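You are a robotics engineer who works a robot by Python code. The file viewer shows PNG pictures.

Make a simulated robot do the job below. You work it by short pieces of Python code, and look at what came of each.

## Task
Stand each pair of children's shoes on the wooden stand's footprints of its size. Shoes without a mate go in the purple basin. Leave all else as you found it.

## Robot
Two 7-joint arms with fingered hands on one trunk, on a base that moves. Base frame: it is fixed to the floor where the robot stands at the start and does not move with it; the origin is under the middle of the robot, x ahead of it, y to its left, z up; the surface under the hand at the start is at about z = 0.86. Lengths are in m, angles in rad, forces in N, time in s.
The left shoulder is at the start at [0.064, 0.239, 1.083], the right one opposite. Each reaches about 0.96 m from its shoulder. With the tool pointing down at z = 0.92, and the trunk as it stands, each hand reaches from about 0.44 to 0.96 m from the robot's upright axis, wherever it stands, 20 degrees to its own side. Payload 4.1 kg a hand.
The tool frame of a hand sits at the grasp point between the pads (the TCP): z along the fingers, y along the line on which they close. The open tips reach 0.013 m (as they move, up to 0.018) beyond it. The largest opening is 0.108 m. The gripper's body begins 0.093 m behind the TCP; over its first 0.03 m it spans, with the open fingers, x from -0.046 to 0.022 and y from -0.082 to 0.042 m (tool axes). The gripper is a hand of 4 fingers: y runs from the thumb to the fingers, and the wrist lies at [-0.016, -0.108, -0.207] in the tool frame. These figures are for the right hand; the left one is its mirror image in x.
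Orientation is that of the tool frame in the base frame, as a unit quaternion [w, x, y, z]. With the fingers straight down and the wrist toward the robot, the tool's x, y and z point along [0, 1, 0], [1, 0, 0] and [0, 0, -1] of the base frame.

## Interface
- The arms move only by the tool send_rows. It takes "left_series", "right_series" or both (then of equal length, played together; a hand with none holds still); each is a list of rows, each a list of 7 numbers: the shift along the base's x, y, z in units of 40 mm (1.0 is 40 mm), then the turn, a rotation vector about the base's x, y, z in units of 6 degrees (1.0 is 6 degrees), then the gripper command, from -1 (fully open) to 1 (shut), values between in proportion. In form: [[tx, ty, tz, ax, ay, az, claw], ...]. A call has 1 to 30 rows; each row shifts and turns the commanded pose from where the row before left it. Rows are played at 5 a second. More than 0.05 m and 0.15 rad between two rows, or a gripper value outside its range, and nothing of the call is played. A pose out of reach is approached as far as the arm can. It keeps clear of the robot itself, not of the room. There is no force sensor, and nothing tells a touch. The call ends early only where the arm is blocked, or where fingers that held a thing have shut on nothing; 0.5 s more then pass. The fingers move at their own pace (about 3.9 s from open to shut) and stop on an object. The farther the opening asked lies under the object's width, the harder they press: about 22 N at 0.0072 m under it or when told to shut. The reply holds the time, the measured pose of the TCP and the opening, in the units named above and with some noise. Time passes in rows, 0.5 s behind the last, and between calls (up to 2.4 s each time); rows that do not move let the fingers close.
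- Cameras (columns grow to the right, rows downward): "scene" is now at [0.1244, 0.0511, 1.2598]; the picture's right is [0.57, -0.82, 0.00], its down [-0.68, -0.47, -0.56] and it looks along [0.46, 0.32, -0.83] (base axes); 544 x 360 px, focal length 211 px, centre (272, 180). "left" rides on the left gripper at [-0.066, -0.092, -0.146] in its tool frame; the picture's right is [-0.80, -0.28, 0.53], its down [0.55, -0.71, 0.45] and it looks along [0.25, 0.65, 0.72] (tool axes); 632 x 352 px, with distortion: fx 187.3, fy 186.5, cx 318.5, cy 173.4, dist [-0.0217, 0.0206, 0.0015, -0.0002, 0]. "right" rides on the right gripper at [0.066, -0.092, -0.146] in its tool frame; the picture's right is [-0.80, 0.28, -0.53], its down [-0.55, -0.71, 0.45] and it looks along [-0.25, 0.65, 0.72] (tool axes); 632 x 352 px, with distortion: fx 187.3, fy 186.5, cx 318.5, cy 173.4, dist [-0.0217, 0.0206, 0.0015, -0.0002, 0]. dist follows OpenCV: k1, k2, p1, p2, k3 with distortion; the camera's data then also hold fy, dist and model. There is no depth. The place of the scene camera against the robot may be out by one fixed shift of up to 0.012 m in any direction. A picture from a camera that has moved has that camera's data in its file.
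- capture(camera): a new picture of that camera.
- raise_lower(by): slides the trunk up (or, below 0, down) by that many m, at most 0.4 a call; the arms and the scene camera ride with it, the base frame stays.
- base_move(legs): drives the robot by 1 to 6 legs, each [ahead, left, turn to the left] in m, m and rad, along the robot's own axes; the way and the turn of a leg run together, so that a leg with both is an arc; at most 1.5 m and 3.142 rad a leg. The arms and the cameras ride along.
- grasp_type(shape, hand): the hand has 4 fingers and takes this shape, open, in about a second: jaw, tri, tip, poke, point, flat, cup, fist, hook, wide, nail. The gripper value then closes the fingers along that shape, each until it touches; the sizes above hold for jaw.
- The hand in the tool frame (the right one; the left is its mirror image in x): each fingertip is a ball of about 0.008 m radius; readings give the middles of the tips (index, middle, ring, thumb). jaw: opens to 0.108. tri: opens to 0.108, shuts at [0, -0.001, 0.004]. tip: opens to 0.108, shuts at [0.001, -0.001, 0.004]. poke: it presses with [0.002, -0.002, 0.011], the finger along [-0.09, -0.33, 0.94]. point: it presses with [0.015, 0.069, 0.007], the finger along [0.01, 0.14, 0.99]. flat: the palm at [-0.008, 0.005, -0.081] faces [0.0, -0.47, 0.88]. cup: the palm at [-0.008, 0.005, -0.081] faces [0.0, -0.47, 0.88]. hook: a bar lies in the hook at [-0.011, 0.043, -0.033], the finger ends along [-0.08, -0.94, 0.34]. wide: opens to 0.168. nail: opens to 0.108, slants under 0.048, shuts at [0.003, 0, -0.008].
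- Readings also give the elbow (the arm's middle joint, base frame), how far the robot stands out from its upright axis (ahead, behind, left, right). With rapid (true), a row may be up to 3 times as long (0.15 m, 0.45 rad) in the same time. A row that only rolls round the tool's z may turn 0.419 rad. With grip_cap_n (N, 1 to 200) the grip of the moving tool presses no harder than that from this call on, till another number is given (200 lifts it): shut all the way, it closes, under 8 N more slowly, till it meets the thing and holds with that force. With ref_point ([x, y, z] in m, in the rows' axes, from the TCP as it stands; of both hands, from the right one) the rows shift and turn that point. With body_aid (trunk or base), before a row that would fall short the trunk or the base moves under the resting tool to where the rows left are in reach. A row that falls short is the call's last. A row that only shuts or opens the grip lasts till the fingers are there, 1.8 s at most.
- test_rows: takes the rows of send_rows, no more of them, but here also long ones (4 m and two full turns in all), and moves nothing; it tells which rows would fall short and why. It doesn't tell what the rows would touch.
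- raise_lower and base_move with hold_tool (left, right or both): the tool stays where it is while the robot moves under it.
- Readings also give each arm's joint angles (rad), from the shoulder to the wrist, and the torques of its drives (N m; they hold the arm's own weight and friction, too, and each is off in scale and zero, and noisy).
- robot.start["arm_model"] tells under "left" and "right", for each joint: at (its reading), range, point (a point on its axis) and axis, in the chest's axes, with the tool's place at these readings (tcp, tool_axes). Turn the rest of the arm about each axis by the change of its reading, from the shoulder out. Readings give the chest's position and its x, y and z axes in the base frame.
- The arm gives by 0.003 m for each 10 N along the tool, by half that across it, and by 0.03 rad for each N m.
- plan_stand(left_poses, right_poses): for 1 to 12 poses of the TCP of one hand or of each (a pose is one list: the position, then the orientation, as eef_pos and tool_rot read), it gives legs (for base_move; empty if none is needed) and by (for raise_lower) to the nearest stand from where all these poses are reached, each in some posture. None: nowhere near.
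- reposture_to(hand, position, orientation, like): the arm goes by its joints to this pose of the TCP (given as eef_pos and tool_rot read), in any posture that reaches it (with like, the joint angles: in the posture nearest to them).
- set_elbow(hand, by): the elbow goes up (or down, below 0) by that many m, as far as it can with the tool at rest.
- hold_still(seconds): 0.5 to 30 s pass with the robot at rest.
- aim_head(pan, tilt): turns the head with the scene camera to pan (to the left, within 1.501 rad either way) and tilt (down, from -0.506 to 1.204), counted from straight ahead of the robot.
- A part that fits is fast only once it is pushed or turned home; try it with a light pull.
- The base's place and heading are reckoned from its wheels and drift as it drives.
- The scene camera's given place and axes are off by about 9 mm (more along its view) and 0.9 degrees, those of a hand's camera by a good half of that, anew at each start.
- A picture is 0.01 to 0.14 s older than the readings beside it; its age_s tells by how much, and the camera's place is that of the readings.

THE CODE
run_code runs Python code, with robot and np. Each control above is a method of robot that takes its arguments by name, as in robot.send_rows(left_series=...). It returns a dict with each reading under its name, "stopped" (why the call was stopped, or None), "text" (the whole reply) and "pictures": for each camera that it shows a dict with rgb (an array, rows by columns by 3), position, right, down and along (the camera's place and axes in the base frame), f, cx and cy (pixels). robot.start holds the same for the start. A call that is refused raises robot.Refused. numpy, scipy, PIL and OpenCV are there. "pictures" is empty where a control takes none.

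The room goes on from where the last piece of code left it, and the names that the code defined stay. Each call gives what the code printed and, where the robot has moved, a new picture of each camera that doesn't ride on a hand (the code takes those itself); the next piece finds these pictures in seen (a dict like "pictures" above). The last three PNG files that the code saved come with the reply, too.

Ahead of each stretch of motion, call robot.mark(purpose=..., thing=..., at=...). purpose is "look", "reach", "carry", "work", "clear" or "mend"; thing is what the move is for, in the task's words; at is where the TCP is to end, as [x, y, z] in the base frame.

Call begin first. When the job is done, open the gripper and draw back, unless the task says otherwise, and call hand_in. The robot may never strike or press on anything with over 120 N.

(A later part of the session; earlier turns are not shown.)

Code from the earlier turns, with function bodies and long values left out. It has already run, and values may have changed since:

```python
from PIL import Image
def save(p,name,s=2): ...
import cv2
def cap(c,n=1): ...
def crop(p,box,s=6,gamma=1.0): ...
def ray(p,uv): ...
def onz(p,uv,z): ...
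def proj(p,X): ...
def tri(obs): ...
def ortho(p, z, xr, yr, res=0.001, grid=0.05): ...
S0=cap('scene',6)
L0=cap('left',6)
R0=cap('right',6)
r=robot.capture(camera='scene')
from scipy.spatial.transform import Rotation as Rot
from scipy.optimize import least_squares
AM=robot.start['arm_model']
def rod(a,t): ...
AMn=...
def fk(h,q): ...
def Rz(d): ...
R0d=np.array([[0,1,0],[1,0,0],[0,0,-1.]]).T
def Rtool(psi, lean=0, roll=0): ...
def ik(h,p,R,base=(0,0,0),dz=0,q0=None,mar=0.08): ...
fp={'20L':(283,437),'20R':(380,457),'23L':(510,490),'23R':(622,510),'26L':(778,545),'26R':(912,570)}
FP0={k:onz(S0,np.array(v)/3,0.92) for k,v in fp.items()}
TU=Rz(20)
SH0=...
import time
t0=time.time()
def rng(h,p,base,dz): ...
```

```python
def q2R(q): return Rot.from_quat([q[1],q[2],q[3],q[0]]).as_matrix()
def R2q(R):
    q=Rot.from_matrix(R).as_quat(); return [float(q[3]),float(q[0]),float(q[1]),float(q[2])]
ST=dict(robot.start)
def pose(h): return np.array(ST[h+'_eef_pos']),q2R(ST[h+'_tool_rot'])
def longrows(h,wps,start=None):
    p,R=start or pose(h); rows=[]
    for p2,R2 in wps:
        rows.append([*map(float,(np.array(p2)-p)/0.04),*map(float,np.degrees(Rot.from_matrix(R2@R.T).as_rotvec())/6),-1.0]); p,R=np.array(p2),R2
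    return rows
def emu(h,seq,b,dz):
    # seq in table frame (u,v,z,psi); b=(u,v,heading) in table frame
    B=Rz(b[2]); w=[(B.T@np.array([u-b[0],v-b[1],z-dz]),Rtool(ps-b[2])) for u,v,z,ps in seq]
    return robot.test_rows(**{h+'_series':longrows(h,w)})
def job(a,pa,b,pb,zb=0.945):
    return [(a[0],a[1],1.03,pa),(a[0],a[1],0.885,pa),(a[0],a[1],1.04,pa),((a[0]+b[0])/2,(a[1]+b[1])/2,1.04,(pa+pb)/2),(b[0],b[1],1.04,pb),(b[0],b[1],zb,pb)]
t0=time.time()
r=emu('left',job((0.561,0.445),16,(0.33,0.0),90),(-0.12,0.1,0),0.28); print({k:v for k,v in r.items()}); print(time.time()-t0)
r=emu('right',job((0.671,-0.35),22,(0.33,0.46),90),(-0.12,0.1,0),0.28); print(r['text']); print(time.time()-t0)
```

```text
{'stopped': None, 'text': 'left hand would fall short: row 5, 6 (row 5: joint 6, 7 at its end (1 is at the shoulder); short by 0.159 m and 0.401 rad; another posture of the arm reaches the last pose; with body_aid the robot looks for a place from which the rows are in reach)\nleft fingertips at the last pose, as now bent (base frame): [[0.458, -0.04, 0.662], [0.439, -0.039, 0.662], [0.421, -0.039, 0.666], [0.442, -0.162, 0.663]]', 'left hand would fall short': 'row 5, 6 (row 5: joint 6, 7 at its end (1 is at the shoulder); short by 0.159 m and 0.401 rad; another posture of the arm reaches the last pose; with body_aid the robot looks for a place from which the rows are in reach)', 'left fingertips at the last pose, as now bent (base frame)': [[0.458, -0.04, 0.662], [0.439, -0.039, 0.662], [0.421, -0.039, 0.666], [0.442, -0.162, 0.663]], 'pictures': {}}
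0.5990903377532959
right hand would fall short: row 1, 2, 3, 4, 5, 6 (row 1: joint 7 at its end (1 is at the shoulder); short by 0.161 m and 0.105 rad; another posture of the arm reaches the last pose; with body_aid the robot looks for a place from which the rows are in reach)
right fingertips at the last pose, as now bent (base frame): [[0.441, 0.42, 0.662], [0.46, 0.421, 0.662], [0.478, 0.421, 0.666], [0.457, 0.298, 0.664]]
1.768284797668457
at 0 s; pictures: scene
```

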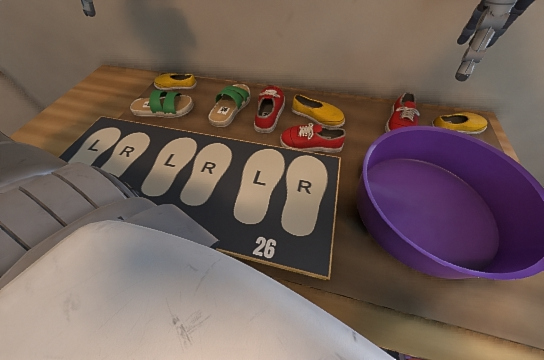

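```python
def fkJ(h,q):
    m=AMn[h]; R=np.eye(3); t=np.zeros(3); pts=np.zeros((7,3)); axs=np.zeros((7,3))
    for i in range(7):
        pts[i]=R@m['pt'][i]+t; axs[i]=R@m['ax'][i]
        Ri=rod(m['ax'][i],q[i]-m['at'][i]); t=R@(m['pt'][i]-Ri@m['pt'][i])+t; R=R@Ri
    p=R@m['tcp']+t
    J=np.r_[np.cross(axs,p-pts).T,axs.T]
    return p,R@m['R'],pts,J
def logR(R):
    v=np.array([R[2,1]-R[1,2],R[0,2]-R[2,0],R[1,0]-R[0,1]])/2; s=np.linalg.norm(v); c=(np.trace(R)-1)/2
    return v*(np.arctan2(s,c)/s) if s>1e-9 else v
def ikc(h,pc,Rc,q,it=25,k=0.15):
    m=AMn[h]; mid=m['rg'].mean(1); hr=(m['rg'][:,1]-m['rg'][:,0])/2; q=np.array(q,float)
    W=np.array([1,1,1,.3,.3,.3])
    for i in range(it):
        p,R,pts,J=fkJ(h,q); e=np.r_[pc-p,logR(Rc@R.T)]*W; J=J*W[:,None]
        Jp=J.T@np.linalg.inv(J@J.T+1e-4*np.eye(6))
        x=(q-mid)/hr; g=-x**7/hr*4
        n=np.linalg.svd(J)[2][-1]
        dq=Jp@e+(n*np.clip(k*n@g,-.1,.1) if i<it-3 else 0)
        dq*=min(1,0.4/(abs(dq).max()+1e-9)); q=q+dq; q[3]=max(q[3],0.3)
    p,R,pts,J=fkJ(h,q)
    mg=np.minimum(q-m['rg'][:,0],m['rg'][:,1]-q)
    return q,np.linalg.norm(pc-p),mg.min(),pts
def flip(q):
    q=np.array(q,float); q[4]-=np.pi*np.sign(q[4]); q[5]*=-1; q[6]-=np.pi*np.sign(q[6]); return q
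def toc(u,v,z,ps,b,dz,lean=0):
    B=Rz(b[2]); return B.T@np.array([u-b[0],v-b[1],z-dz-1.079])-[0.0035,0.0028,0],Rtool(ps-b[2],lean)
def track(h,seq,b,dz,q,pr=True,names=None):
    p,R,_,_=fkJ(h,q); worst=9
    for j,w in enumerate(seq):
        p2,R2=toc(*w[:4],b,dz,*(w[4:])); rv=logR(R2@R.T); n=int(max(np.linalg.norm(p2-p)/0.08,np.linalg.norm(rv)/0.25))+1; wm=9
        for i in range(1,n+1):
            q,e,mg,pts=ikc(h,p+(p2-p)*i/n,Rot.from_rotvec(rv*i/n).as_matrix()@R,q,it=8 if i<n else 15); wm=min(wm,mg)
        p,R=p2,R2
        if pr: print('  ',np.round(w,2),q.round(2),'e%.3f m%.2f'%(e,wm),pts[3].round(2))
    return q
np.set_printoptions(suppress=True,linewidth=200)
def job(a,pa,b,pb,zb=0.945):
    return [(a[0],a[1],0.885,pa),((a[0]+b[0])/2,(a[1]+b[1])/2,1.04,(pa+pb)/2),(b[0],b[1],zb,pb)]
for b,dz in [((-0.12,0.1,0),0.2),((-0.08,0.1,0),0.33)]:
    print(b,dz)
    for nm,h,s in [('Y1','left',job((0.675,0.46),5,(0.33,0.38),-90)),('R2','left',job((0.52,0.0),3,(0.33,0.196),-90)),('G2','left',job((0.6,0.246),-100,(0.34,0.087),-90)),('G1','left',job((0.56,0.445),16,(0.34,0.0),90)),('R3','left',job((0.66,-0.21),80,(0.33,0.278),-90)),
        ('G2','right',job((0.6,0.246),80,(0.34,0.087),90)),('G1','right',job((0.56,0.445),16,(0.34,0.0),90)),('Y3','right',job((0.67,-0.34),22,(0.33,0.46),90)),('R3','right',job((0.66,-0.21),-100,(0.33,0.278),90)),('R3','right',job((0.66,-0.21),80,(0.33,0.278),-90))]:
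        print(nm,h); track(h,s,b,dz,AMn[h]['at'])
        if h=='right': print(' flipped'); track(h,s,b,dz,flip(AMn[h]['at']))
```

```text
6 ] e0.000 m-0.64 [ 0.4  -0.44 -0.08]
 flipped
   [ 0.6   0.25  0.88 80.  ] [ 1.29  0.11 -1.23  0.8   1.65 -0.86 -0.65] e0.000 m0.45 [ 0.45 -0.17 -0.1 ]
   [ 0.47  0.17  1.04 85.  ] [ 1.35  0.66 -1.25  1.83  1.51 -0.91 -0.07] e0.000 m0.68 [ 0.45 -0.36 -0.02]
   [ 0.34  0.09  0.94 90.  ] [ 1.07  0.86 -1.36  2.25  1.17 -0.83  0.04] e0.000 m0.27 [ 0.39 -0.45 -0.09]
G1 right
   [ 0.56  0.44  0.88 16.  ] [ 1.51 -0.41 -1.31  0.3  -2.11  0.79 -2.38] e0.090 m-0.01 [ 0.36  0.02 -0.07]
   [ 0.45  0.22  1.04 53.  ] [ 1.66  0.55 -1.58  1.58 -1.77  0.72 -2.55] e0.000 m0.28 [ 0.47 -0.29  0.07]
   [ 0.34  0.    0.94 90.  ] [ 0.83  0.98 -1.02  1.9  -1.55  0.98 -3.83] e0.000 m-0.82 [ 0.33 -0.51 -0.12]
 flipped
   [ 0.56  0.44  0.88 16.  ] [ 1.64 -0.35 -2.17  0.7   1.46 -0.69  1.48] e0.042 m0.05 [ 0.38  0.01 -0.05]
   [ 0.45  0.22  1.04 53.  ] [ 1.78  0.57 -1.87  1.95  0.88 -0.61  1.28] e0.000 m0.28 [ 0.46 -0.28  0.11]
   [ 0.34  0.    0.94 90.  ] [ 1.68  1.01 -2.24  2.27  0.93 -0.13  0.32] e0.000 m0.24 [ 0.39 -0.45  0.1 ]
Y3 right
   [ 0.67 -0.34  0.88 22.  ] [ 0.89  0.8  -0.69  0.53 -1.51  0.85 -3.96] e0.000 m-0.96 [ 0.37 -0.46 -0.13]
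   [ 0.5   0.06  1.04 56.  ] [ 1.32  0.88 -1.28  1.61 -1.62  0.84 -3.13] e0.000 m-0.72 [ 0.42 -0.43 -0.  ]
   [ 0.33  0.46  0.94 90.  ] [ 1.43 -0.11 -1.41  0.98 -1.54  0.76 -3.45] e0.000 m-0.45 [ 0.43 -0.08 -0.07]
 flipped
   [ 0.67 -0.34  0.88 22.  ] [ 1.02  0.95 -1.2   1.03  1.62 -0.64 -0.2 ] e0.000 m0.40 [ 0.37 -0.49 -0.08]
   [ 0.5   0.06  1.04 56.  ] [ 1.26  0.89 -1.29  2.01  1.15 -0.89  0.5 ] e0.000 m0.51 [ 0.41 -0.44 -0.02]
   [ 0.33  0.46  0.94 90.  ] [ 1.42 -0.07 -1.47  1.41  1.19 -0.78  0.27] e0.000 m0.33 [ 0.43 -0.09 -0.08]
R3 right
   [   0.66   -0.21    0.88 -100.  ] [ 1.34  0.31 -1.67  0.3  -1.82  1.49 -1.26] e0.070 m0.27 [ 0.46 -0.24 -0.08]
   [ 0.5   0.03  1.04 -5.  ] [ 1.75  0.78 -1.72  1.8  -2.05  1.14 -1.49] e0.000 m0.53 [ 0.44 -0.36  0.12]
   [ 0.33  0.28  0.94 90.  ] [ 1.47  0.38 -1.61  1.57 -1.56  0.59 -3.28] e0.000 m-0.28 [ 0.47 -0.25 -0.02]
 flipped
   [   0.66   -0.21    0.88 -100.  ] [ 1.33  0.38 -1.77  0.63  1.37 -1.53  2.34] e0.000 m0.30 [ 0.46 -0.26 -0.08]
   [ 0.5   0.03  1.04 -5.  ] [ 1.55  0.83 -1.69  2.14  0.82 -1.33  1.92] e0.000 m0.37 [ 0.43 -0.4   0.06]
   [ 0.33  0.28  0.94 90.  ] [ 1.55  0.4  -1.79  1.95  0.96 -0.5   0.63] e0.000 m0.33 [ 0.47 -0.25  0.01]
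R3 right
   [ 0.66 -0.21  0.88 80.  ] [ 1.15  0.5  -0.57  0.3  -1.52  1.4  -5.06] e0.121 m-2.06 [ 0.44 -0.33 -0.09]
   [ 0.5   0.03  1.04 -5.  ] [ 1.44  0.8  -1.31  1.82 -2.2   1.41 -1.67] e0.000 m-1.41 [ 0.44 -0.4   0.03]
   [  0.33   0.28   0.94 -90.  ] [ 1.81 -0.21 -1.89  0.94 -1.2   1.7  -0.2 ] e0.000 m0.19 [ 0.4  -0.01  0.03]
 flipped
   [ 0.66 -0.21  0.88 80.  ] [ 1.23  0.45 -0.63  0.3   1.61 -1.4  -1.62] e0.048 m0.27 [ 0.46 -0.31 -0.07]
   [ 0.5   0.03  1.04 -5.  ] [ 2.39  0.22 -2.9   2.    0.15 -0.28 -2.92] e0.000 m-2.03 [ 0.36 -0.12  0.27]
   [  0.33   0.28   0.94 -90.  ] [ 2.15 -0.35 -2.39  1.01 -0.54  1.38 -0.42] e0.000 m-0.36 [0.34 0.05 0.09]
(-0.08, 0.1, 0) 0.33
Y1 left
   [0.68 0.46 0.88 5.  ] [ 0.64  0.65 -0.85  1.11  0.51 -0.75  0.78] e0.000 m0.29 [ 0.32  0.42 -0.23]
   [  0.5    0.42   1.04 -42.5 ] [ 0.57  1.26 -0.91  2.01  1.13 -0.72  0.15] e0.000 m0.50 [ 0.23  0.58 -0.09]
   [  0.33   0.38   0.94 -90.  ] [ 0.5   1.3  -1.11  2.15  1.54 -0.69 -0.87] e0.000 m0.36 [ 0.2   0.59 -0.09]
R2 left
   [0.52 0.   0.88 3.  ] [-1.92  3.62  1.18  1.22  0.58 -1.01  2.04] e0.000 m-1.05 [ 0.39  0.18 -0.13]
   [  0.43   0.1    1.04 -43.5 ] [-1.57  3.05  1.01  2.01  0.25 -0.62  1.76] e0.000 m-0.87 [0.41 0.35 0.04]
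   [  0.33   0.2    0.94 -90.  ] [-1.83  2.88  0.94  1.89 -0.06 -0.    1.1 ] e0.000 m-0.68 [ 0.37  0.43 -0.02]
G2 left
   [   0.6     0.25    0.88 -100.  ] [ 0.91  0.42 -0.88  0.85  1.65 -1.22 -1.45] e0.000 m0.26 [ 0.4   0.32 -0.19]
   [  0.47   0.17   1.04 -95.  ] [ 0.83  0.75 -0.95  1.91  1.44 -1.12 -0.55] e0.000 m0.60 [ 0.36  0.44 -0.17]
   [  0.34   0.09   0.94 -90.  ] [ 0.59  0.6  -1.17  2.09  0.87 -1.03 -0.17] e0.000 m0.42 [ 0.3   0.41 -0.26]
G1 left
   [ 0.56  0.44  0.88 16.  ] [ 0.39  0.77 -0.83  1.58  0.21 -1.02  1.22] e0.000 m0.18 [ 0.23  0.48 -0.25]
   [ 0.45  0.22  1.04 53.  ] [ 0.31 -0.12 -0.52  1.84 -0.67 -2.03  1.2 ] e0.000 m-0.02 [ 0.2   0.17 -0.35]
   [ 0.34  0.    0.94 90.  ] [ 0.3  -0.51 -0.78  1.17 -0.58 -2.22  2.34] e0.000 m-0.22 [ 0.17  0.03 -0.3 ]
R3 left
   [ 0.66 -0.21  0.88 80.  ] [-1.57  4.04  1.26  0.7   1.61 -1.52  2.69] e0.239 m-1.62 [ 0.34  0.   -0.06]
   [ 0.5   0.03  1.04 -5.  ] [-1.6   3.33  1.21  1.79  0.68 -1.1   2.04] e0.000 m-1.48 [0.43 0.25 0.01]
   [  0.33   0.28   0.94 -90.  ] [-1.85  2.72  0.89  1.91  0.11  0.09  0.79] e0.000 m-0.72 [ 0.33  0.48 -0.  ]
G2 right
   [ 0.6   0.25  0.88 80.  ] [ 1.09 -0.13 -0.87  0.3  -1.45  0.83 -4.6 ] e0.107 m-1.60 [ 0.4  -0.11 -0.17]
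   [ 0.47  0.17  1.04 85.  ] [ 1.11  0.56 -1.28  1.44 -1.57  0.82 -3.68] e0.000 m-1.11 [ 0.43 -0.35 -0.12]
   [ 0.34  0.09  0.94 90.  ] [ 1.32  0.69 -1.97  1.76 -1.59  0.21 -3.51] e0.000 m-0.65 [ 0.44 -0.38 -0.05]
 flipped
   [ 0.6   0.25  0.88 80.  ] [ 1.15 -0.06 -1.27  0.52  1.72 -0.73 -0.9 ] e0.000 m0.34 [ 0.41 -0.12 -0.16]
   [ 0.47  0.17  1.04 85.  ] [ 1.26  0.62 -1.53  1.86  1.24 -0.65  0.07] e0.000 m0.66 [ 0.44 -0.36 -0.07]
   [ 0.34  0.09  0.94 90.  ] [ 0.92  0.78 -1.59  2.12  0.82 -0.66  0.11] e0.000 m0.39 [ 0.37 -0.44 -0.15]
G1 right
   [ 0.56  0.44  0.88 16.  ] [ 1.29 -0.53 -1.13  0.3  -2.52  0.64 -2.29] e0.160 m-0.13 [ 0.32  0.04 -0.12]
   [ 0.45  0.22  1.04 53.  ] [ 1.52  0.44 -1.7   1.62 -2.14  0.65 -2.23] e0.000 m0.14 [ 0.47 -0.26  0.01]
   [ 0.34  0.    0.94 90.  ] [ 1.56  0.71 -2.26  1.87 -2.45 -0.03 -2.52] e0.000 m0.31 [ 0.45 -0.37  0.04]
 flipped
   [ 0.56  0.44  0.88 16.  ] [ 1.28 -0.55 -2.5   0.3   1.63 -0.63  1.35] e0.061 m-0.14 [ 0.31  0.02 -0.16]
   [ 0.45  0.22  1.04 53.  ] [ 2.2  -0.11 -2.46  1.81  2.98  0.45 -0.12] e0.000 m-1.44 [ 0.38 -0.01  0.16]
   [ 0.34  0.    0.94 90.  ] [ 1.68  0.59 -2.43  2.13  2.47  0.32 -1.07] e0.000 m0.05 [ 0.46 -0.31  0.07]
Y3 right
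   [ 0.67 -0.34  0.88 22.  ] [ 0.75  0.64 -0.53  0.34 -1.48  0.73 -4.26] e0.000 m-1.26 [ 0.35 -0.42 -0.2 ]
   [ 0.5   0.06  1.04 56.  ] [ 1.43  0.81 -1.77  1.64 -1.77  0.41 -2.86] e0.000 m-0.89 [ 0.43 -0.41  0.01]
   [ 0.33  0.46  0.94 90.  ] [ 1.25 -0.21 -1.59  0.85 -1.57  0.58 -3.51] e0.000 m-0.50 [ 0.39 -0.06 -0.14]
 flipped
   [ 0.67 -0.34  0.88 22.  ] [ 0.91  0.84 -1.32  0.87  1.77 -0.43 -0.39] e0.000 m0.39 [ 0.36 -0.46 -0.14]
   [ 0.5   0.06  1.04 56.  ] [ 1.09  0.84 -1.47  2.    0.79 -0.75  0.65] e0.000 m0.52 [ 0.39 -0.45 -0.09]
   [ 0.33  0.46  0.94 90.  ] [ 1.18 -0.18 -1.62  1.26  0.98 -0.66  0.28] e0.000 m0.23 [ 0.39 -0.08 -0.17]
R3 right
   [   0.66   -0.21    0.88 -100.  ] [ 1.17  0.29 -1.6   0.3  -1.94  1.36 -1.11] e0.051 m0.27 [ 0.44 -0.25 -0.14]
   [ 0.5   0.03  1.04 -5.  ] [ 1.58  0.65 -1.84  1.84 -2.33  1.14 -1.21] e0.000 m0.54 [ 0.46 -0.33  0.05]
   [ 0.33  0.28  0.94 90.  ] [ 1.71  0.06 -2.14  1.5  -2.17  0.07 -2.29] e0.000 m0.35 [ 0.45 -0.11  0.02]
 flipped
   [   0.66   -0.21    0.88 -100.  ] [ 1.14  0.17 -1.91  0.3   1.44 -1.34  2.28] e0.005 m0.27 [ 0.42 -0.21 -0.17]
   [ 0.5   0.03  1.04 -5.  ] [ 0.35  0.02 -0.57  1.93 -0.23 -1.72  0.69] e0.000 m-0.69 [ 0.23 -0.22 -0.35]
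   [ 0.33  0.28  0.94 90.  ] [ 0.65  0.18 -1.21  1.81  0.72 -1.13 -0.07] e0.000 m0.36 [ 0.32 -0.26 -0.3 ]
R3 right
   [ 0.66 -0.21  0.88 80.  ] [ 0.97  0.45 -0.5   0.3  -1.54  1.27 -5.17] e0.120 m-2.17 [ 0.41 -0.34 -0.16]
   [ 0.5   0.03  1.04 -5.  ] [ 1.21  0.71 -1.37  1.87 -2.47  1.4  -1.54] e0.000 m-1.59 [ 0.43 -0.39 -0.06]
   [  0.33   0.28   0.94 -90.  ] [ 1.44 -0.34 -1.82  0.77 -1.57  1.72 -0.15] e0.000 m0.06 [ 0.37 -0.01 -0.1 ]
 flipped
   [ 0.66 -0.21  0.88 80.  ] [ 0.86  0.55 -0.65  0.7   1.59 -1.22 -1.45] e0.031 m0.44 [ 0.39 -0.38 -0.18]
   [ 0.5   0.03  1.04 -5.  ] [ 0.54  0.36 -0.87  2.    0.07 -1.74  1.13] e0.000 m0.27 [ 0.29 -0.33 -0.3 ]
   [  0.33   0.28   0.94 -90.  ] [ 0.59 -0.51 -1.03  0.99  0.04 -2.27  2.77] e0.000 m-0.26 [ 0.23 -0.01 -0.27]
at 0 s; pictures: none, as the robot has not moved
```

```python
def upd(r,pr=True):
    for k,v in r.items():
        if k not in('pictures',): ST[k]=v
    if pr: print({k:r[k] for k in r if k in ('stopped','time_s','robot x, y, heading','chest position') or k.endswith(('eef_pos','grip_width','joint angles','tool_rot'))})
    return r
robot.mark(purpose='reach',thing="the children's shoes (working stand square to the table)",at=[0.416,0.231,1.332])
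r=upd(robot.base_move(legs=[[-0.111,0.052,0.352]]))
if not r['stopped']:
    r=upd(robot.raise_lower(by=0.24))
    robot.mark(purpose='look',thing="the shoes and the stand's footprints",at=ST['right_eef_pos'])
    r=upd(robot.aim_head(pan=0.0,tilt=0.9))
    S1=cap('scene',6); save(S1,'a.png',3)
    L1=cap('left',4);R1=cap('right',4); save(L1,'b.png');save(R1,'c.png')
print(r['text'])
```

```text
{'stopped': None, 'time_s': 1.6, 'left_eef_pos': [0.0349, 0.7088, 1.1227], 'left_tool_rot': [-0.001, 0.571, 0.821, -0.002], 'left_grip_width': 0.1078, 'left_joint angles': [-0.297, 1.471, 1.154, 2.066, 1.682, -1.772, 0.365], 'right_eef_pos': [0.4196, 0.2345, 1.0912], 'right_tool_rot': [-0.002, 0.572, 0.82, -0.002], 'right_grip_width': 0.1078, 'right_joint angles': [1.707, 0.703, -0.916, 1.705, -1.918, 1.805, -1.885], 'robot x, y, heading': [-0.1174, 0.0308, 0.353], 'chest position': [-0.1137, 0.0336, 1.0809]}
{'stopped': None, 'time_s': 5.1, 'left_eef_pos': [0.0315, 0.7116, 1.3632], 'left_tool_rot': [0.0, 0.571, 0.821, -0.002], 'left_grip_width': 0.1078, 'left_joint angles': [-0.298, 1.468, 1.159, 2.066, 1.682, -1.773, 0.363], 'right_eef_pos': [0.4175, 0.2341, 1.3311], 'right_tool_rot': [-0.001, 0.571, 0.821, -0.002], 'right_grip_width': 0.1078, 'right_joint angles': [1.707, 0.703, -0.915, 1.709, -1.92, 1.806, -1.883], 'robot x, y, heading': [-0.1174, 0.0309, 0.353], 'chest position': [-0.1161, 0.0364, 1.3212]}
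{'stopped': None, 'time_s': 6.5, 'left_eef_pos': [0.0317, 0.711, 1.3627], 'left_tool_rot': [0.0, 0.571, 0.821, -0.002], 'left_grip_width': 0.1078, 'left_joint angles': [-0.298, 1.468, 1.159, 2.066, 1.682, -1.773, 0.363], 'right_eef_pos': [0.4174, 0.2338, 1.3316], 'right_tool_rot': [0.0, 0.571, 0.821, -0.001], 'right_grip_width': 0.1078, 'right_joint angles': [1.707, 0.703, -0.915, 1.709, -1.918, 1.806, -1.883], 'robot x, y, heading': [-0.1174, 0.0309, 0.353], 'chest position': [-0.1162, 0.0362, 1.3212]}
time_s: 6.5
left_eef_pos: [0.0317, 0.711, 1.3627]
left_tool_rot: [0.0, 0.571, 0.821, -0.002]
left_grip_width: 0.1078
left_shape: jaw
left_fingertips: [[-0.009, 0.0604, 0.0046], [0.011, 0.0625, 0.0038], [0.0288, 0.0623, -0.0003], [0.0073, -0.0608, 0.0025]]
left_joint angles: [-0.298, 1.468, 1.159, 2.066, 1.682, -1.773, 0.363]
left_joint torques: [4.29, 19.12, 8.36, -2.66, -0.81, 0.82, 0.16]
left_elbow: [-0.2985, 0.6292, 1.3124]
right_eef_pos: [0.4174, 0.2338, 1.3316]
right_tool_rot: [0.0, 0.571, 0.821, -0.001]
right_grip_width: 0.1078
right_shape: jaw
right_fingertips: [[0.0094, 0.0609, 0.0039], [-0.0097, 0.0613, 0.0036], [-0.028, 0.0617, 0.0008], [-0.007, -0.0605, 0.0019]]
right_joint angles: [1.707, 0.703, -0.915, 1.709, -1.918, 1.806, -1.883]
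right_joint torques: [20.41, 7.99, 9.9, -2.75, -0.02, -0.42, 0.14]
right_elbow: [0.4154, -0.1251, 1.451]
trunk travel left (down, up): [-0.828, 0.112]
robot x, y, heading: [-0.1174, 0.0309, 0.353]
stands out: [0.654, 0.289, 0.691, 0.403]
chest position: [-0.1162, 0.0362, 1.3212]
chest axes: [[0.9374, 0.3482, -0.003], [-0.3482, 0.9374, -0.002], [0.0021, 0.003, 1.0]]
head pan, tilt: [0.002, 0.901]
at 6 s; pictures: scene, a.png, b.png, c.png
```

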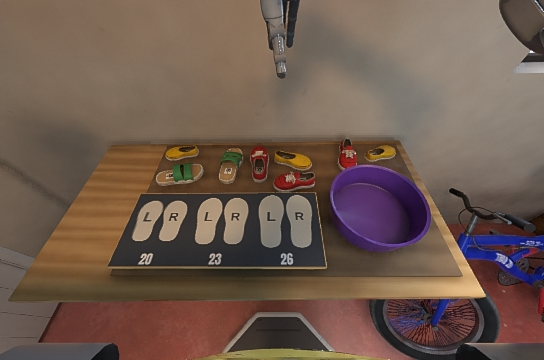

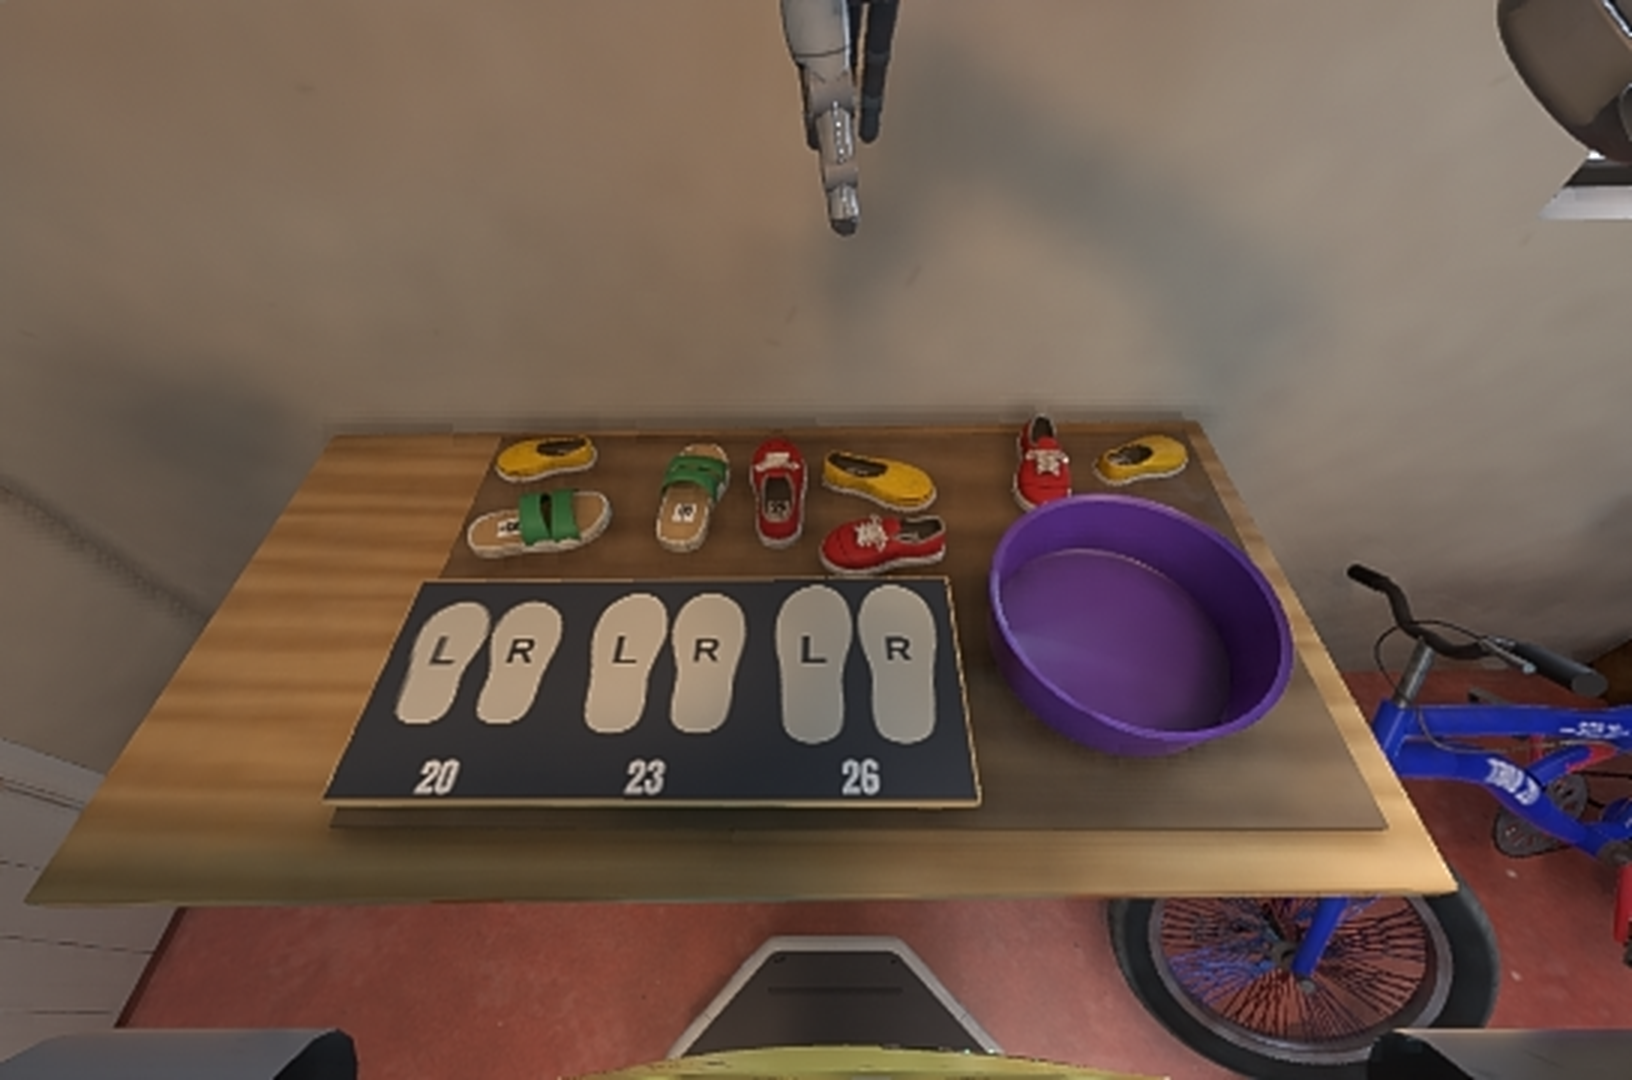

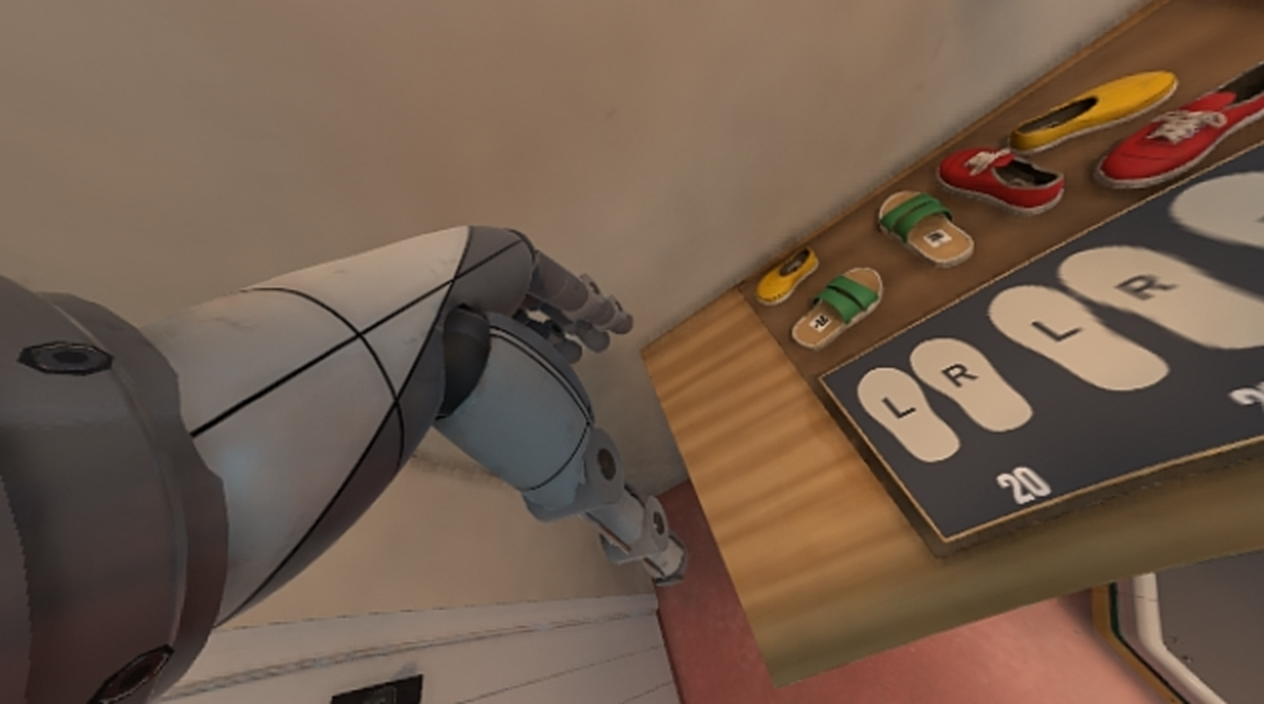

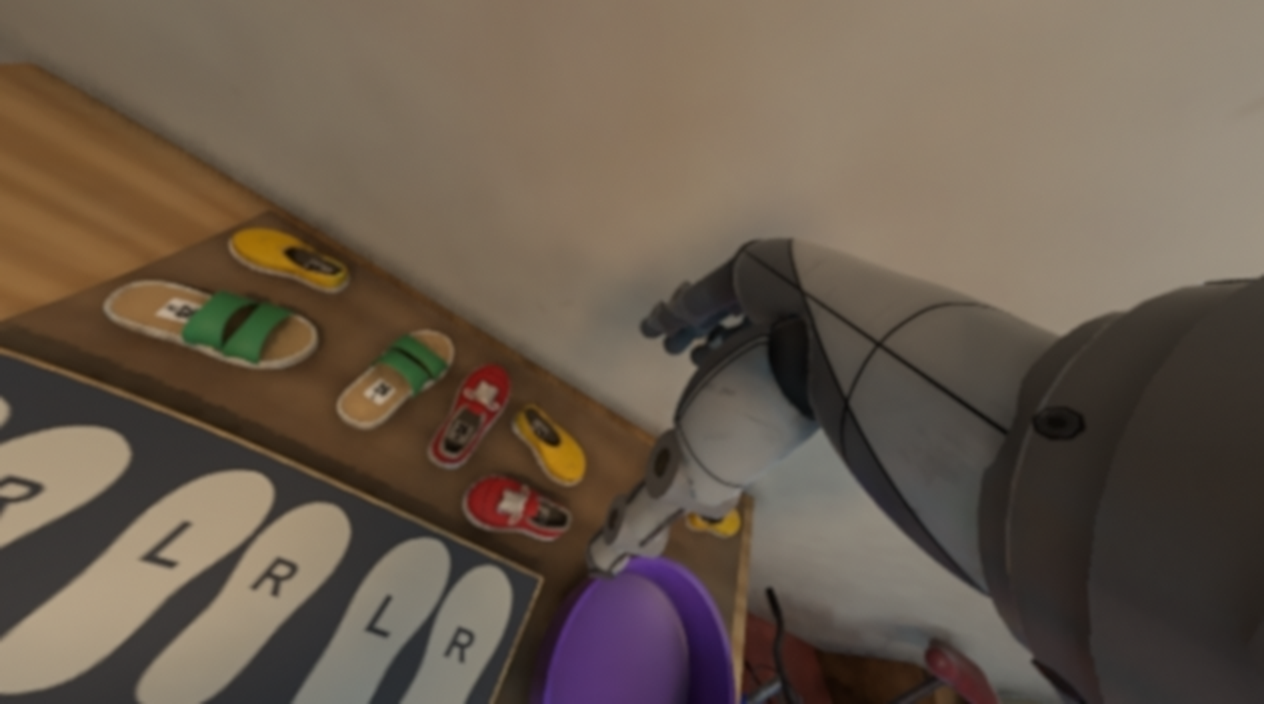

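```python
def toT(p):
    p=dict(p)
    for k in('position','right','down','along'): p[k]=TU.T@np.array(p[k])
    return p
V={'S0':toT(S0),'S1':toT(S1),'L0':toT(L0),'L1':toT(L1),'R0':toT(R0),'R1':toT(R1)}
def vstack(ims):
    W=max(i.width for i in ims); o=Image.new('RGB',(W,sum(i.height for i in ims))); y=0
    for i in ims: o.paste(i,(0,y)); y+=i.height
    return o
def hstack(ims):
    H=max(i.height for i in ims); o=Image.new('RGB',(sum(i.width for i in ims),H)); x=0
    for i in ims: o.paste(i,(x,0)); x+=i.width
    return o
o=[ortho(V[k],0.92,(0.15,0.5),(-0.1,0.6),0.001) for k in('S0','S1','L1','R1','L0','R0')]
hstack([vstack(o[:3]),vstack(o[3:])]).save('a.png')
o=[ortho(V[k],0.87,(0.45,0.82),(-0.55,0.85),0.001) for k in('S0','S1','L0','L1','R0','R1')]
vstack(o[:3]).save('b.png');vstack(o[3:]).save('c.png')
```

```text
at 6 s; pictures: a.png, b.png, c.png
```

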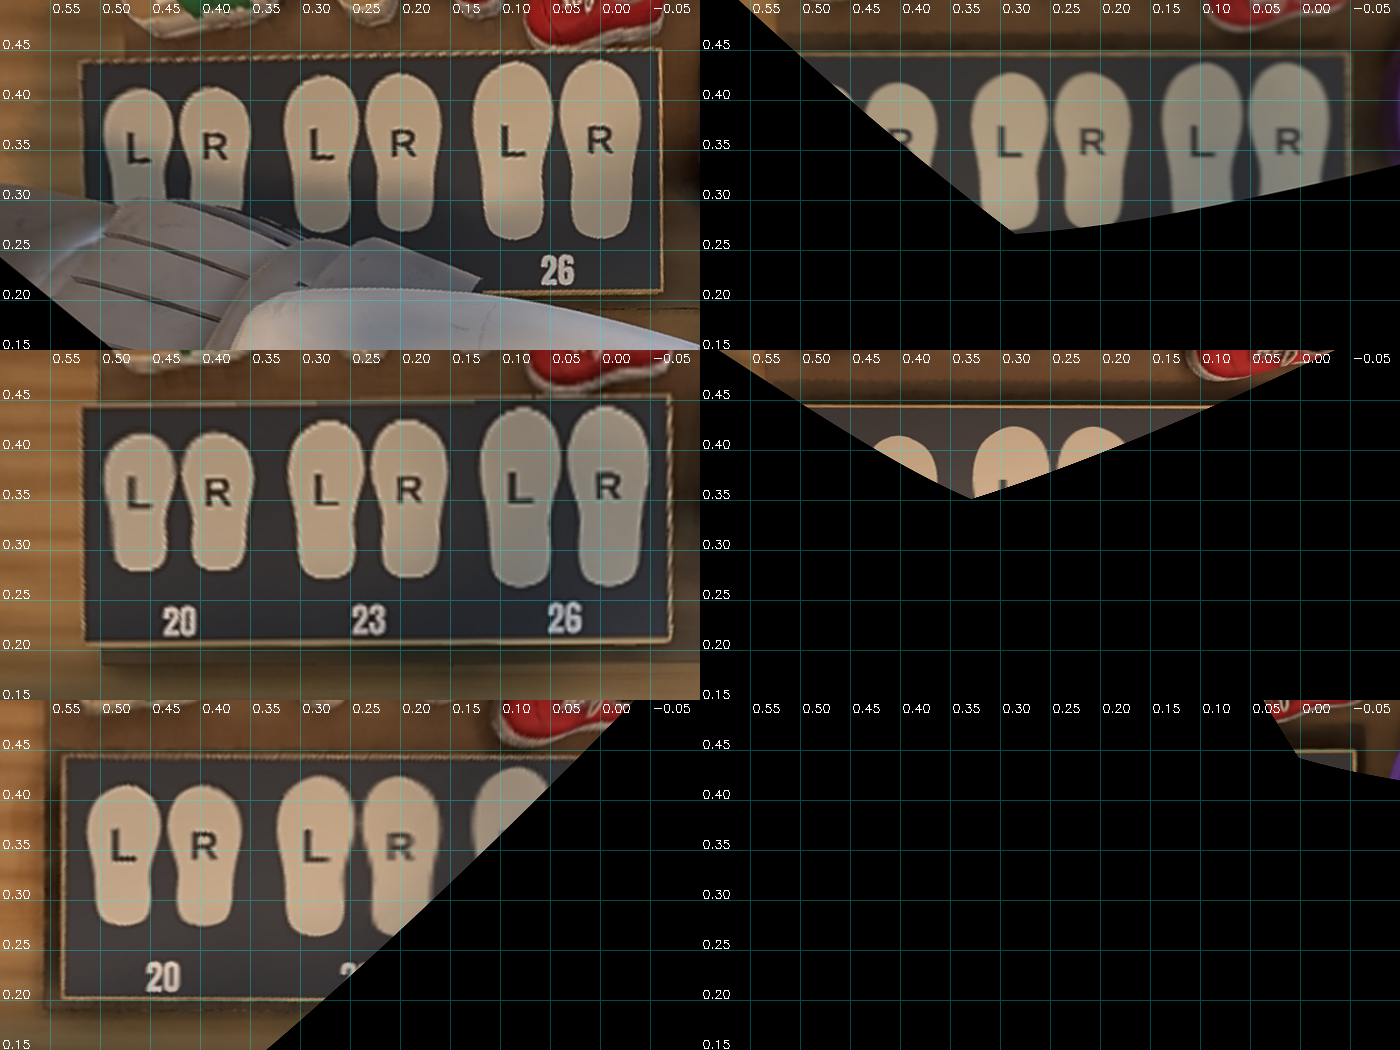

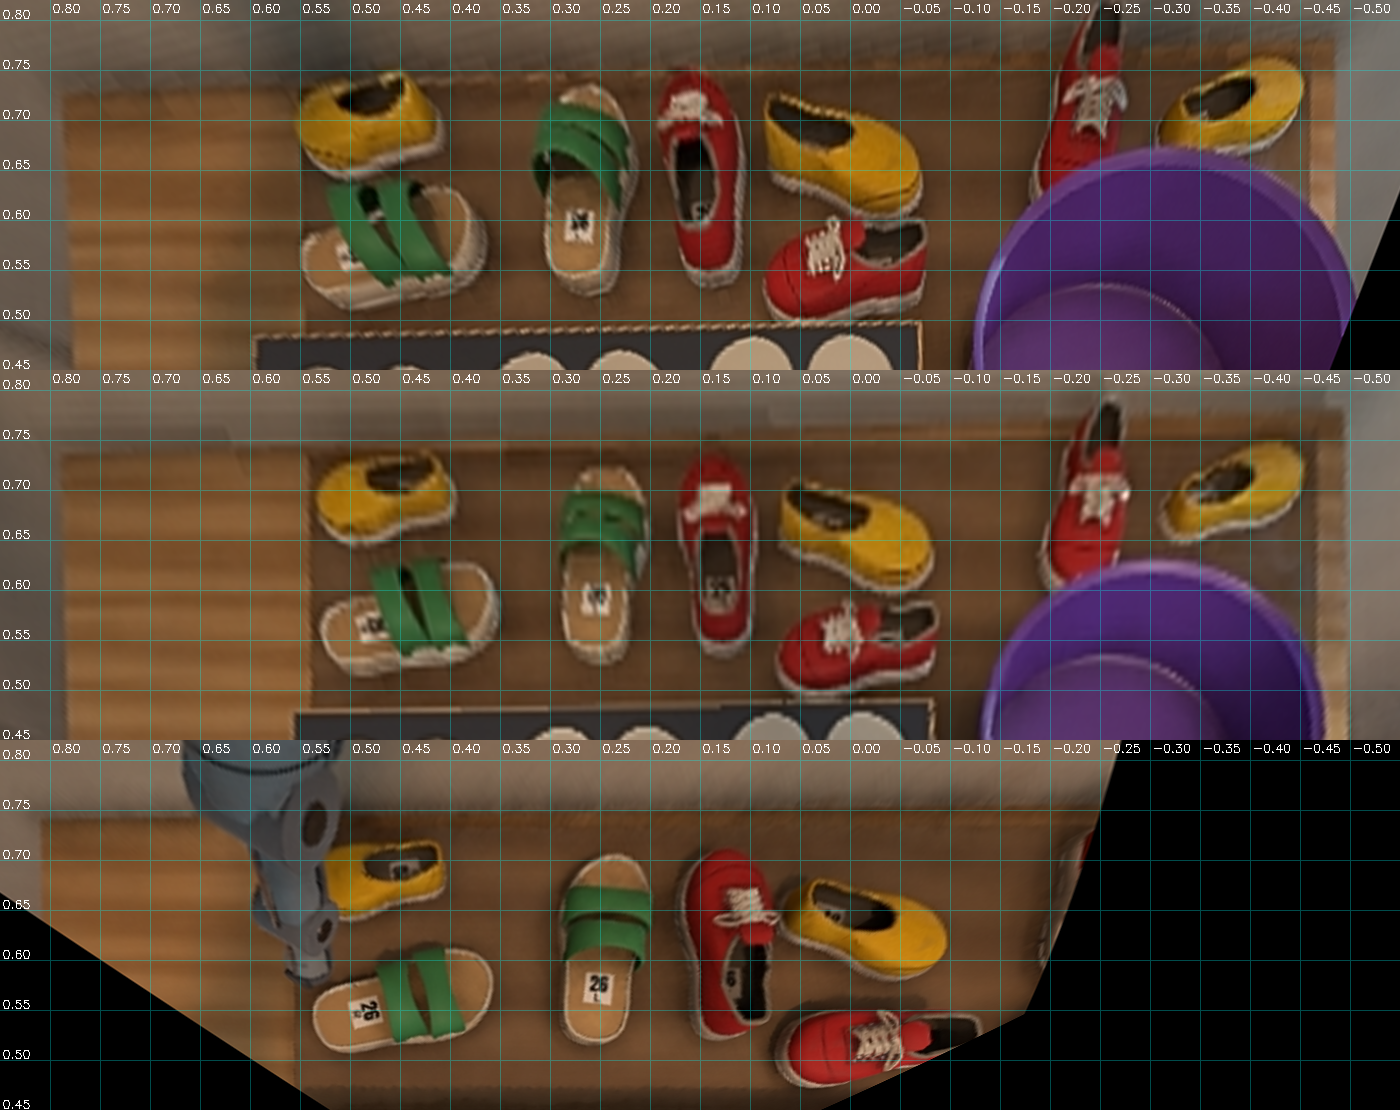

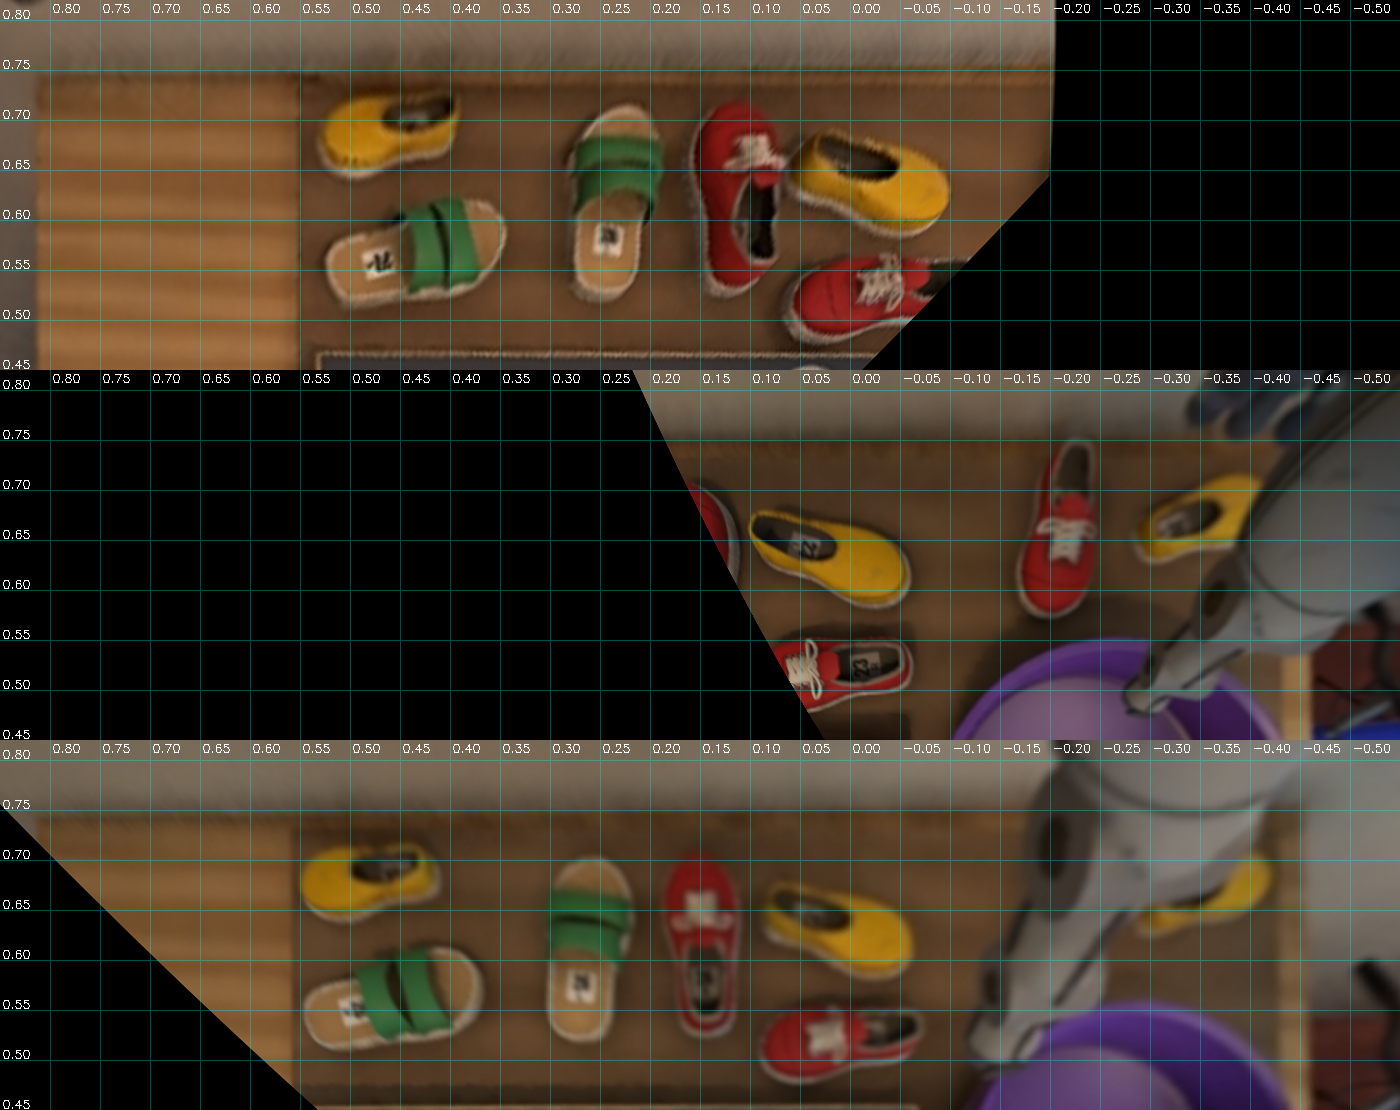

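```python
def patch(p,c,z,h,res=0.001):
    xs=c[0]+np.arange(h,-h-1,-1)*res; ys=c[1]+np.arange(h,-h-1,-1)*res
    X,Y=np.meshgrid(xs,ys,indexing='ij'); uv=proj(p,np.c_[X.ravel(),Y.ravel(),np.full(X.size,z)]).astype(np.float32)
    H,W=p['rgb'].shape[:2]; ok=((uv[:,0]>0)&(uv[:,0]<W-1)&(uv[:,1]>0)&(uv[:,1]<H-1)).reshape(X.shape)
    g=cv2.cvtColor(p['rgb'],cv2.COLOR_RGB2GRAY).astype(np.float32)
    return cv2.GaussianBlur(cv2.remap(g,uv[:,0].reshape(X.shape),uv[:,1].reshape(X.shape),cv2.INTER_CUBIC,borderMode=cv2.BORDER_REPLICATE),(0,0),1.2),ok
def match(pa,ca,za,pb,cb,zb,h=22,s=25):
    a,oka=patch(pa,ca,za,h); b,okb=patch(pb,cb,zb,h+s)
    m=cv2.matchTemplate(b,a,cv2.TM_CCOEFF_NORMED); i,j=np.unravel_index(m.argmax(),m.shape)
    if i in(0,2*s) or j in(0,2*s) or okb[i:i+2*h+1,j:j+2*h+1].mean()<0.97: return None,0
    di=(m[i-1,j]-m[i+1,j])/(2*(m[i-1,j]-2*m[i,j]+m[i+1,j])); dj=(m[i,j-1]-m[i,j+1])/(2*(m[i,j-1]-2*m[i,j]+m[i,j+1]))
    X=[cb[0]-(i+di-s)*0.001,cb[1]-(j+dj-s)*0.001,zb]
    return proj(pb,X)[0],m[i,j]
SF={}
for n,(c,r) in dict(l0=(139,493),l1=(217,492),l2=(326,490),l3=(409,490),l4=(520,488),l5=(608,487),t0=(142,440),t1=(216,439),t2=(329,428),t3=(408,427),t4=(523,417),t5=(606,416),h0=(140,562),h1=(219,562),h2=(327,568),h3=(410,568),h4=(521,577),h5=(609,577),n0=(179,622),n1=(369,620),n2=(565,618),c2=(664,402)).items():
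    SF[n]=np.array([0.5-(r-350)*0.001,0.6-c*0.001])
OBS=[] # view, feature, uv, sigma
for n,c in SF.items():
    OBS.append(('S1',n,proj(V['S1'],[*c,0.92])[0],0.3))
    for k in('S0','L0','L1','R0','R1'):
        uv,sc=match(V['S1'],c,0.92,V[k],c+([0,0.003] if k=='S0' else [-0.005,0.013]),0.92,s=15)
        if sc>0.85: OBS.append((k,n,uv,0.4 if k[0]=='S' else 0.6))
def man(k,n,c,r,row,sg=0.8):
    OBS.append((k,n,proj(V[k],[0.82-(r-370*row)*0.001,0.85-c*0.001,0.87])[0],sg))
rowi=dict(S0=0,S1=1,L0=2,L1=0,R0=1,R1=2)
for n,d in {'G2lab':dict(S0=(580,226),S1=(596,600),L0=(599,989),L1=(608,240),R1=(580,986)),
            'G1lab':dict(L0=(365,1013),L1=(379,263)),
            'T_fl':dict(S0=(61,93),S1=(61,454),L0=(41,817),L1=(35,80),R1=(35,817)),
            'T_fr':dict(S0=(1334,39),S1=(1341,408)),
            'M_fl':dict(L1=(300,88),R1=(292,828)),
            'R2knot':dict(S0=(833,245),S1=(850,630),L0=(888,1040),R0=(811,670),R1=(832,1033))}.items():
    for k,(c,r) in d.items(): man(k,n,c,r,rowi[k],2 if n=='R2knot' else 0.8)
OBS+= [('S1','M_nl',np.array([330,826])/3-0.33,0.7),('L1','M_nl',np.array([945,560])/2-.25,0.8),('S1','T_nl',np.array([24,902])/3-.33,0.8),('L1','T_nl',np.array([773,684])/2-.25,1.2),('S0','T_nl',proj(S0,[0.064,0.863,0.86])[0],3)]
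from collections import Counter; print(Counter(o[0] for o in OBS))
EP={k:int(k[1]) for k in V}; CUR=1
def corr(p,c,e=None,sh=None):
    p=dict(p); A=np.c_[p['right'],p['down'],p['along']]
    pos=p['position']+A@c[:3]; A=A@Rot.from_rotvec(c[3:6]).as_matrix()
    if sh is not None: pos=pos+sh
    if e is not None:
        E=rod([0,0,1],e[2]); pos=E@pos+[e[0],e[1],0]; A=E@A
    p['position']=pos;p['right'],p['down'],p['along']=A.T; return p
FIX={}
def BA(pr=True):
    global CAL,PT,VC,ZS,ZT
    names=sorted({o[1] for o in OBS if sum(q[1]==o[1] for q in OBS)>=2 or o[1] in SF}-set(FIX)); views=sorted({o[0] for o in OBS})
    eps=sorted(set(EP[k] for k in views)-{CUR})
    X0=[np.r_[SF[n],0.92] if n in SF else tri([(V[o[0]],o[2]) for o in OBS if o[1]==n])[0] for n in names]
    n0=23+3*len(eps); n1=n0+6*len(views)
    x0=np.r_[np.zeros(21),0.92,0.86,np.zeros(n1-23),np.ravel(X0)]
    byv={k:[o for o in OBS if o[0]==k and (o[1] in names or o[1] in FIX)] for k in views}
    def un(x):
        cal={'S':x[:6],'L':x[6:12],'R':x[12:18],'sh':x[18:21],'e':{e:x[23+3*i:26+3*i] for i,e in enumerate(eps)}}
        vc={k:corr(V[k],cal[k[0]]+x[n0+6*i:n0+6*i+6],cal['e'].get(EP[k]),cal['sh'] if k[0]=='S' else None) for i,k in enumerate(views)}
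        pt=dict(zip(names,x[n1:].reshape(-1,3))); pt.update(FIX)
        return cal,vc,pt
    def f(x):
        cal,vc,pt=un(x); r=[]
        for k in views:
            o=byv[k]; e=((proj(vc[k],[pt[q[1]] for q in o])-[q[2] for q in o])/np.array([q[3] for q in o])[:,None]).ravel()
            r.append(e/(1+(e/2.5)**2)**0.25)
        r+=[x[:6]/[.005,.005,.007,.009,.009,.009],x[6:12]/[.003,.003,.004,.005,.005,.005],x[12:18]/[.003,.003,.004,.005,.005,.005],x[18:21]/0.005,x[23:n0]/0.01,x[n0:n1]/np.tile([.0008]*3+[.002]*3,len(views))]
        r.append([(pt[n][2]-x[21])/0.0003 for n in names if n in SF]); r.append([(pt[n][2]-x[22]+(0.003 if n[0]=='T' else 0))/0.002 for n in names if n[:2] in('T_','M_')]+[(x[22]-0.86)/0.01])
        return np.concatenate(r)
    s=least_squares(f,x0,x_scale=0.01,max_nfev=15); CAL,VC,PT=un(s.x); ZS,ZT=s.x[21:23]
    sd=np.sqrt(np.diag(np.linalg.inv(s.jac.T@s.jac)))
    if pr:
        print('rms',np.sqrt(np.mean(s.fun**2)),'ZS,ZT',ZS,ZT,sd[21:23],'pt sd',sd[-3:]); print({k:(np.round(v,4) if k!='e' else v) for k,v in CAL.items()})
BA()
for n in PT: print(n,PT[n].round(4),end='; ')
o=[ortho(VC[k],ZS,(0.15,0.5),(-0.1,0.6),0.001) for k in('S0','S1','L1','R1','L0','R0')]
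hstack([vstack(o[:3]),vstack(o[3:])]).save('a.png')
```

```text
Counter({'S1': 28, 'S0': 22, 'L1': 19, 'R1': 13, 'L0': 5, 'R0': 1})
rms 0.8111817999028723 ZS,ZT 0.9126498477242481 0.8634715716640812 [0.00355279 0.0043574 ] pt sd [0.00317354 0.00310577 0.00356515]
{'S': array([-0.0011,  0.002 , -0.0017, -0.0072, -0.0118,  0.0151]), 'L': array([ 0.0007,  0.002 ,  0.0041, -0.004 , -0.0058,  0.0005]), 'R': array([ 0.0032, -0.0001, -0.0026, -0.0024,  0.0022, -0.0011]), 'sh': array([-0.001 ,  0.0017, -0.0007]), 'e': {0: array([ 0.0009809 , -0.0016064 ,  0.00045283])}}
G1lab [0.5435 0.4821 0.8896]; G2lab [0.5676 0.2617 0.887 ]; M_fl [0.7355 0.5586 0.8637]; M_nl [0.1895 0.5534 0.8652]; R2knot [0.5143 0.02   0.9145]; T_fl [0.7494 0.8228 0.8599]; T_fr [ 0.7614 -0.4734  0.8605]; T_nl [0.1338 0.8165 0.8592]; c2 [ 0.4398 -0.0514  0.9126]; h0 [0.2863 0.4818 0.9126]; h1 [0.2854 0.4002 0.9126]; h2 [0.2784 0.2891 0.9127]; h3 [0.2773 0.2044 0.9126]; h4 [0.2668 0.0926 0.9127]; h5 [0.2658 0.004  0.9127]; l0 [0.3564 0.4824 0.9126]; l1 [0.3563 0.4019 0.9127]; l2 [0.3568 0.2899 0.9126]; l3 [0.3557 0.2056 0.9126]; l4 [0.3562 0.0932 0.9126]; l5 [0.3558 0.0048 0.9126]; n0 [0.2248 0.4421 0.9126]; n1 [0.2249 0.247  0.9126]; n2 [0.225  0.0483 0.9126]; t0 [0.4101 0.4789 0.9127]; t1 [0.4099 0.4025 0.9126]; t2 [0.4188 0.2869 0.9126]; t3 [0.4188 0.2064 0.9127]; t4 [0.4264 0.09   0.9127]; t5 [0.4263 0.0066 0.9127];
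at 6 s; pictures: a.png
```

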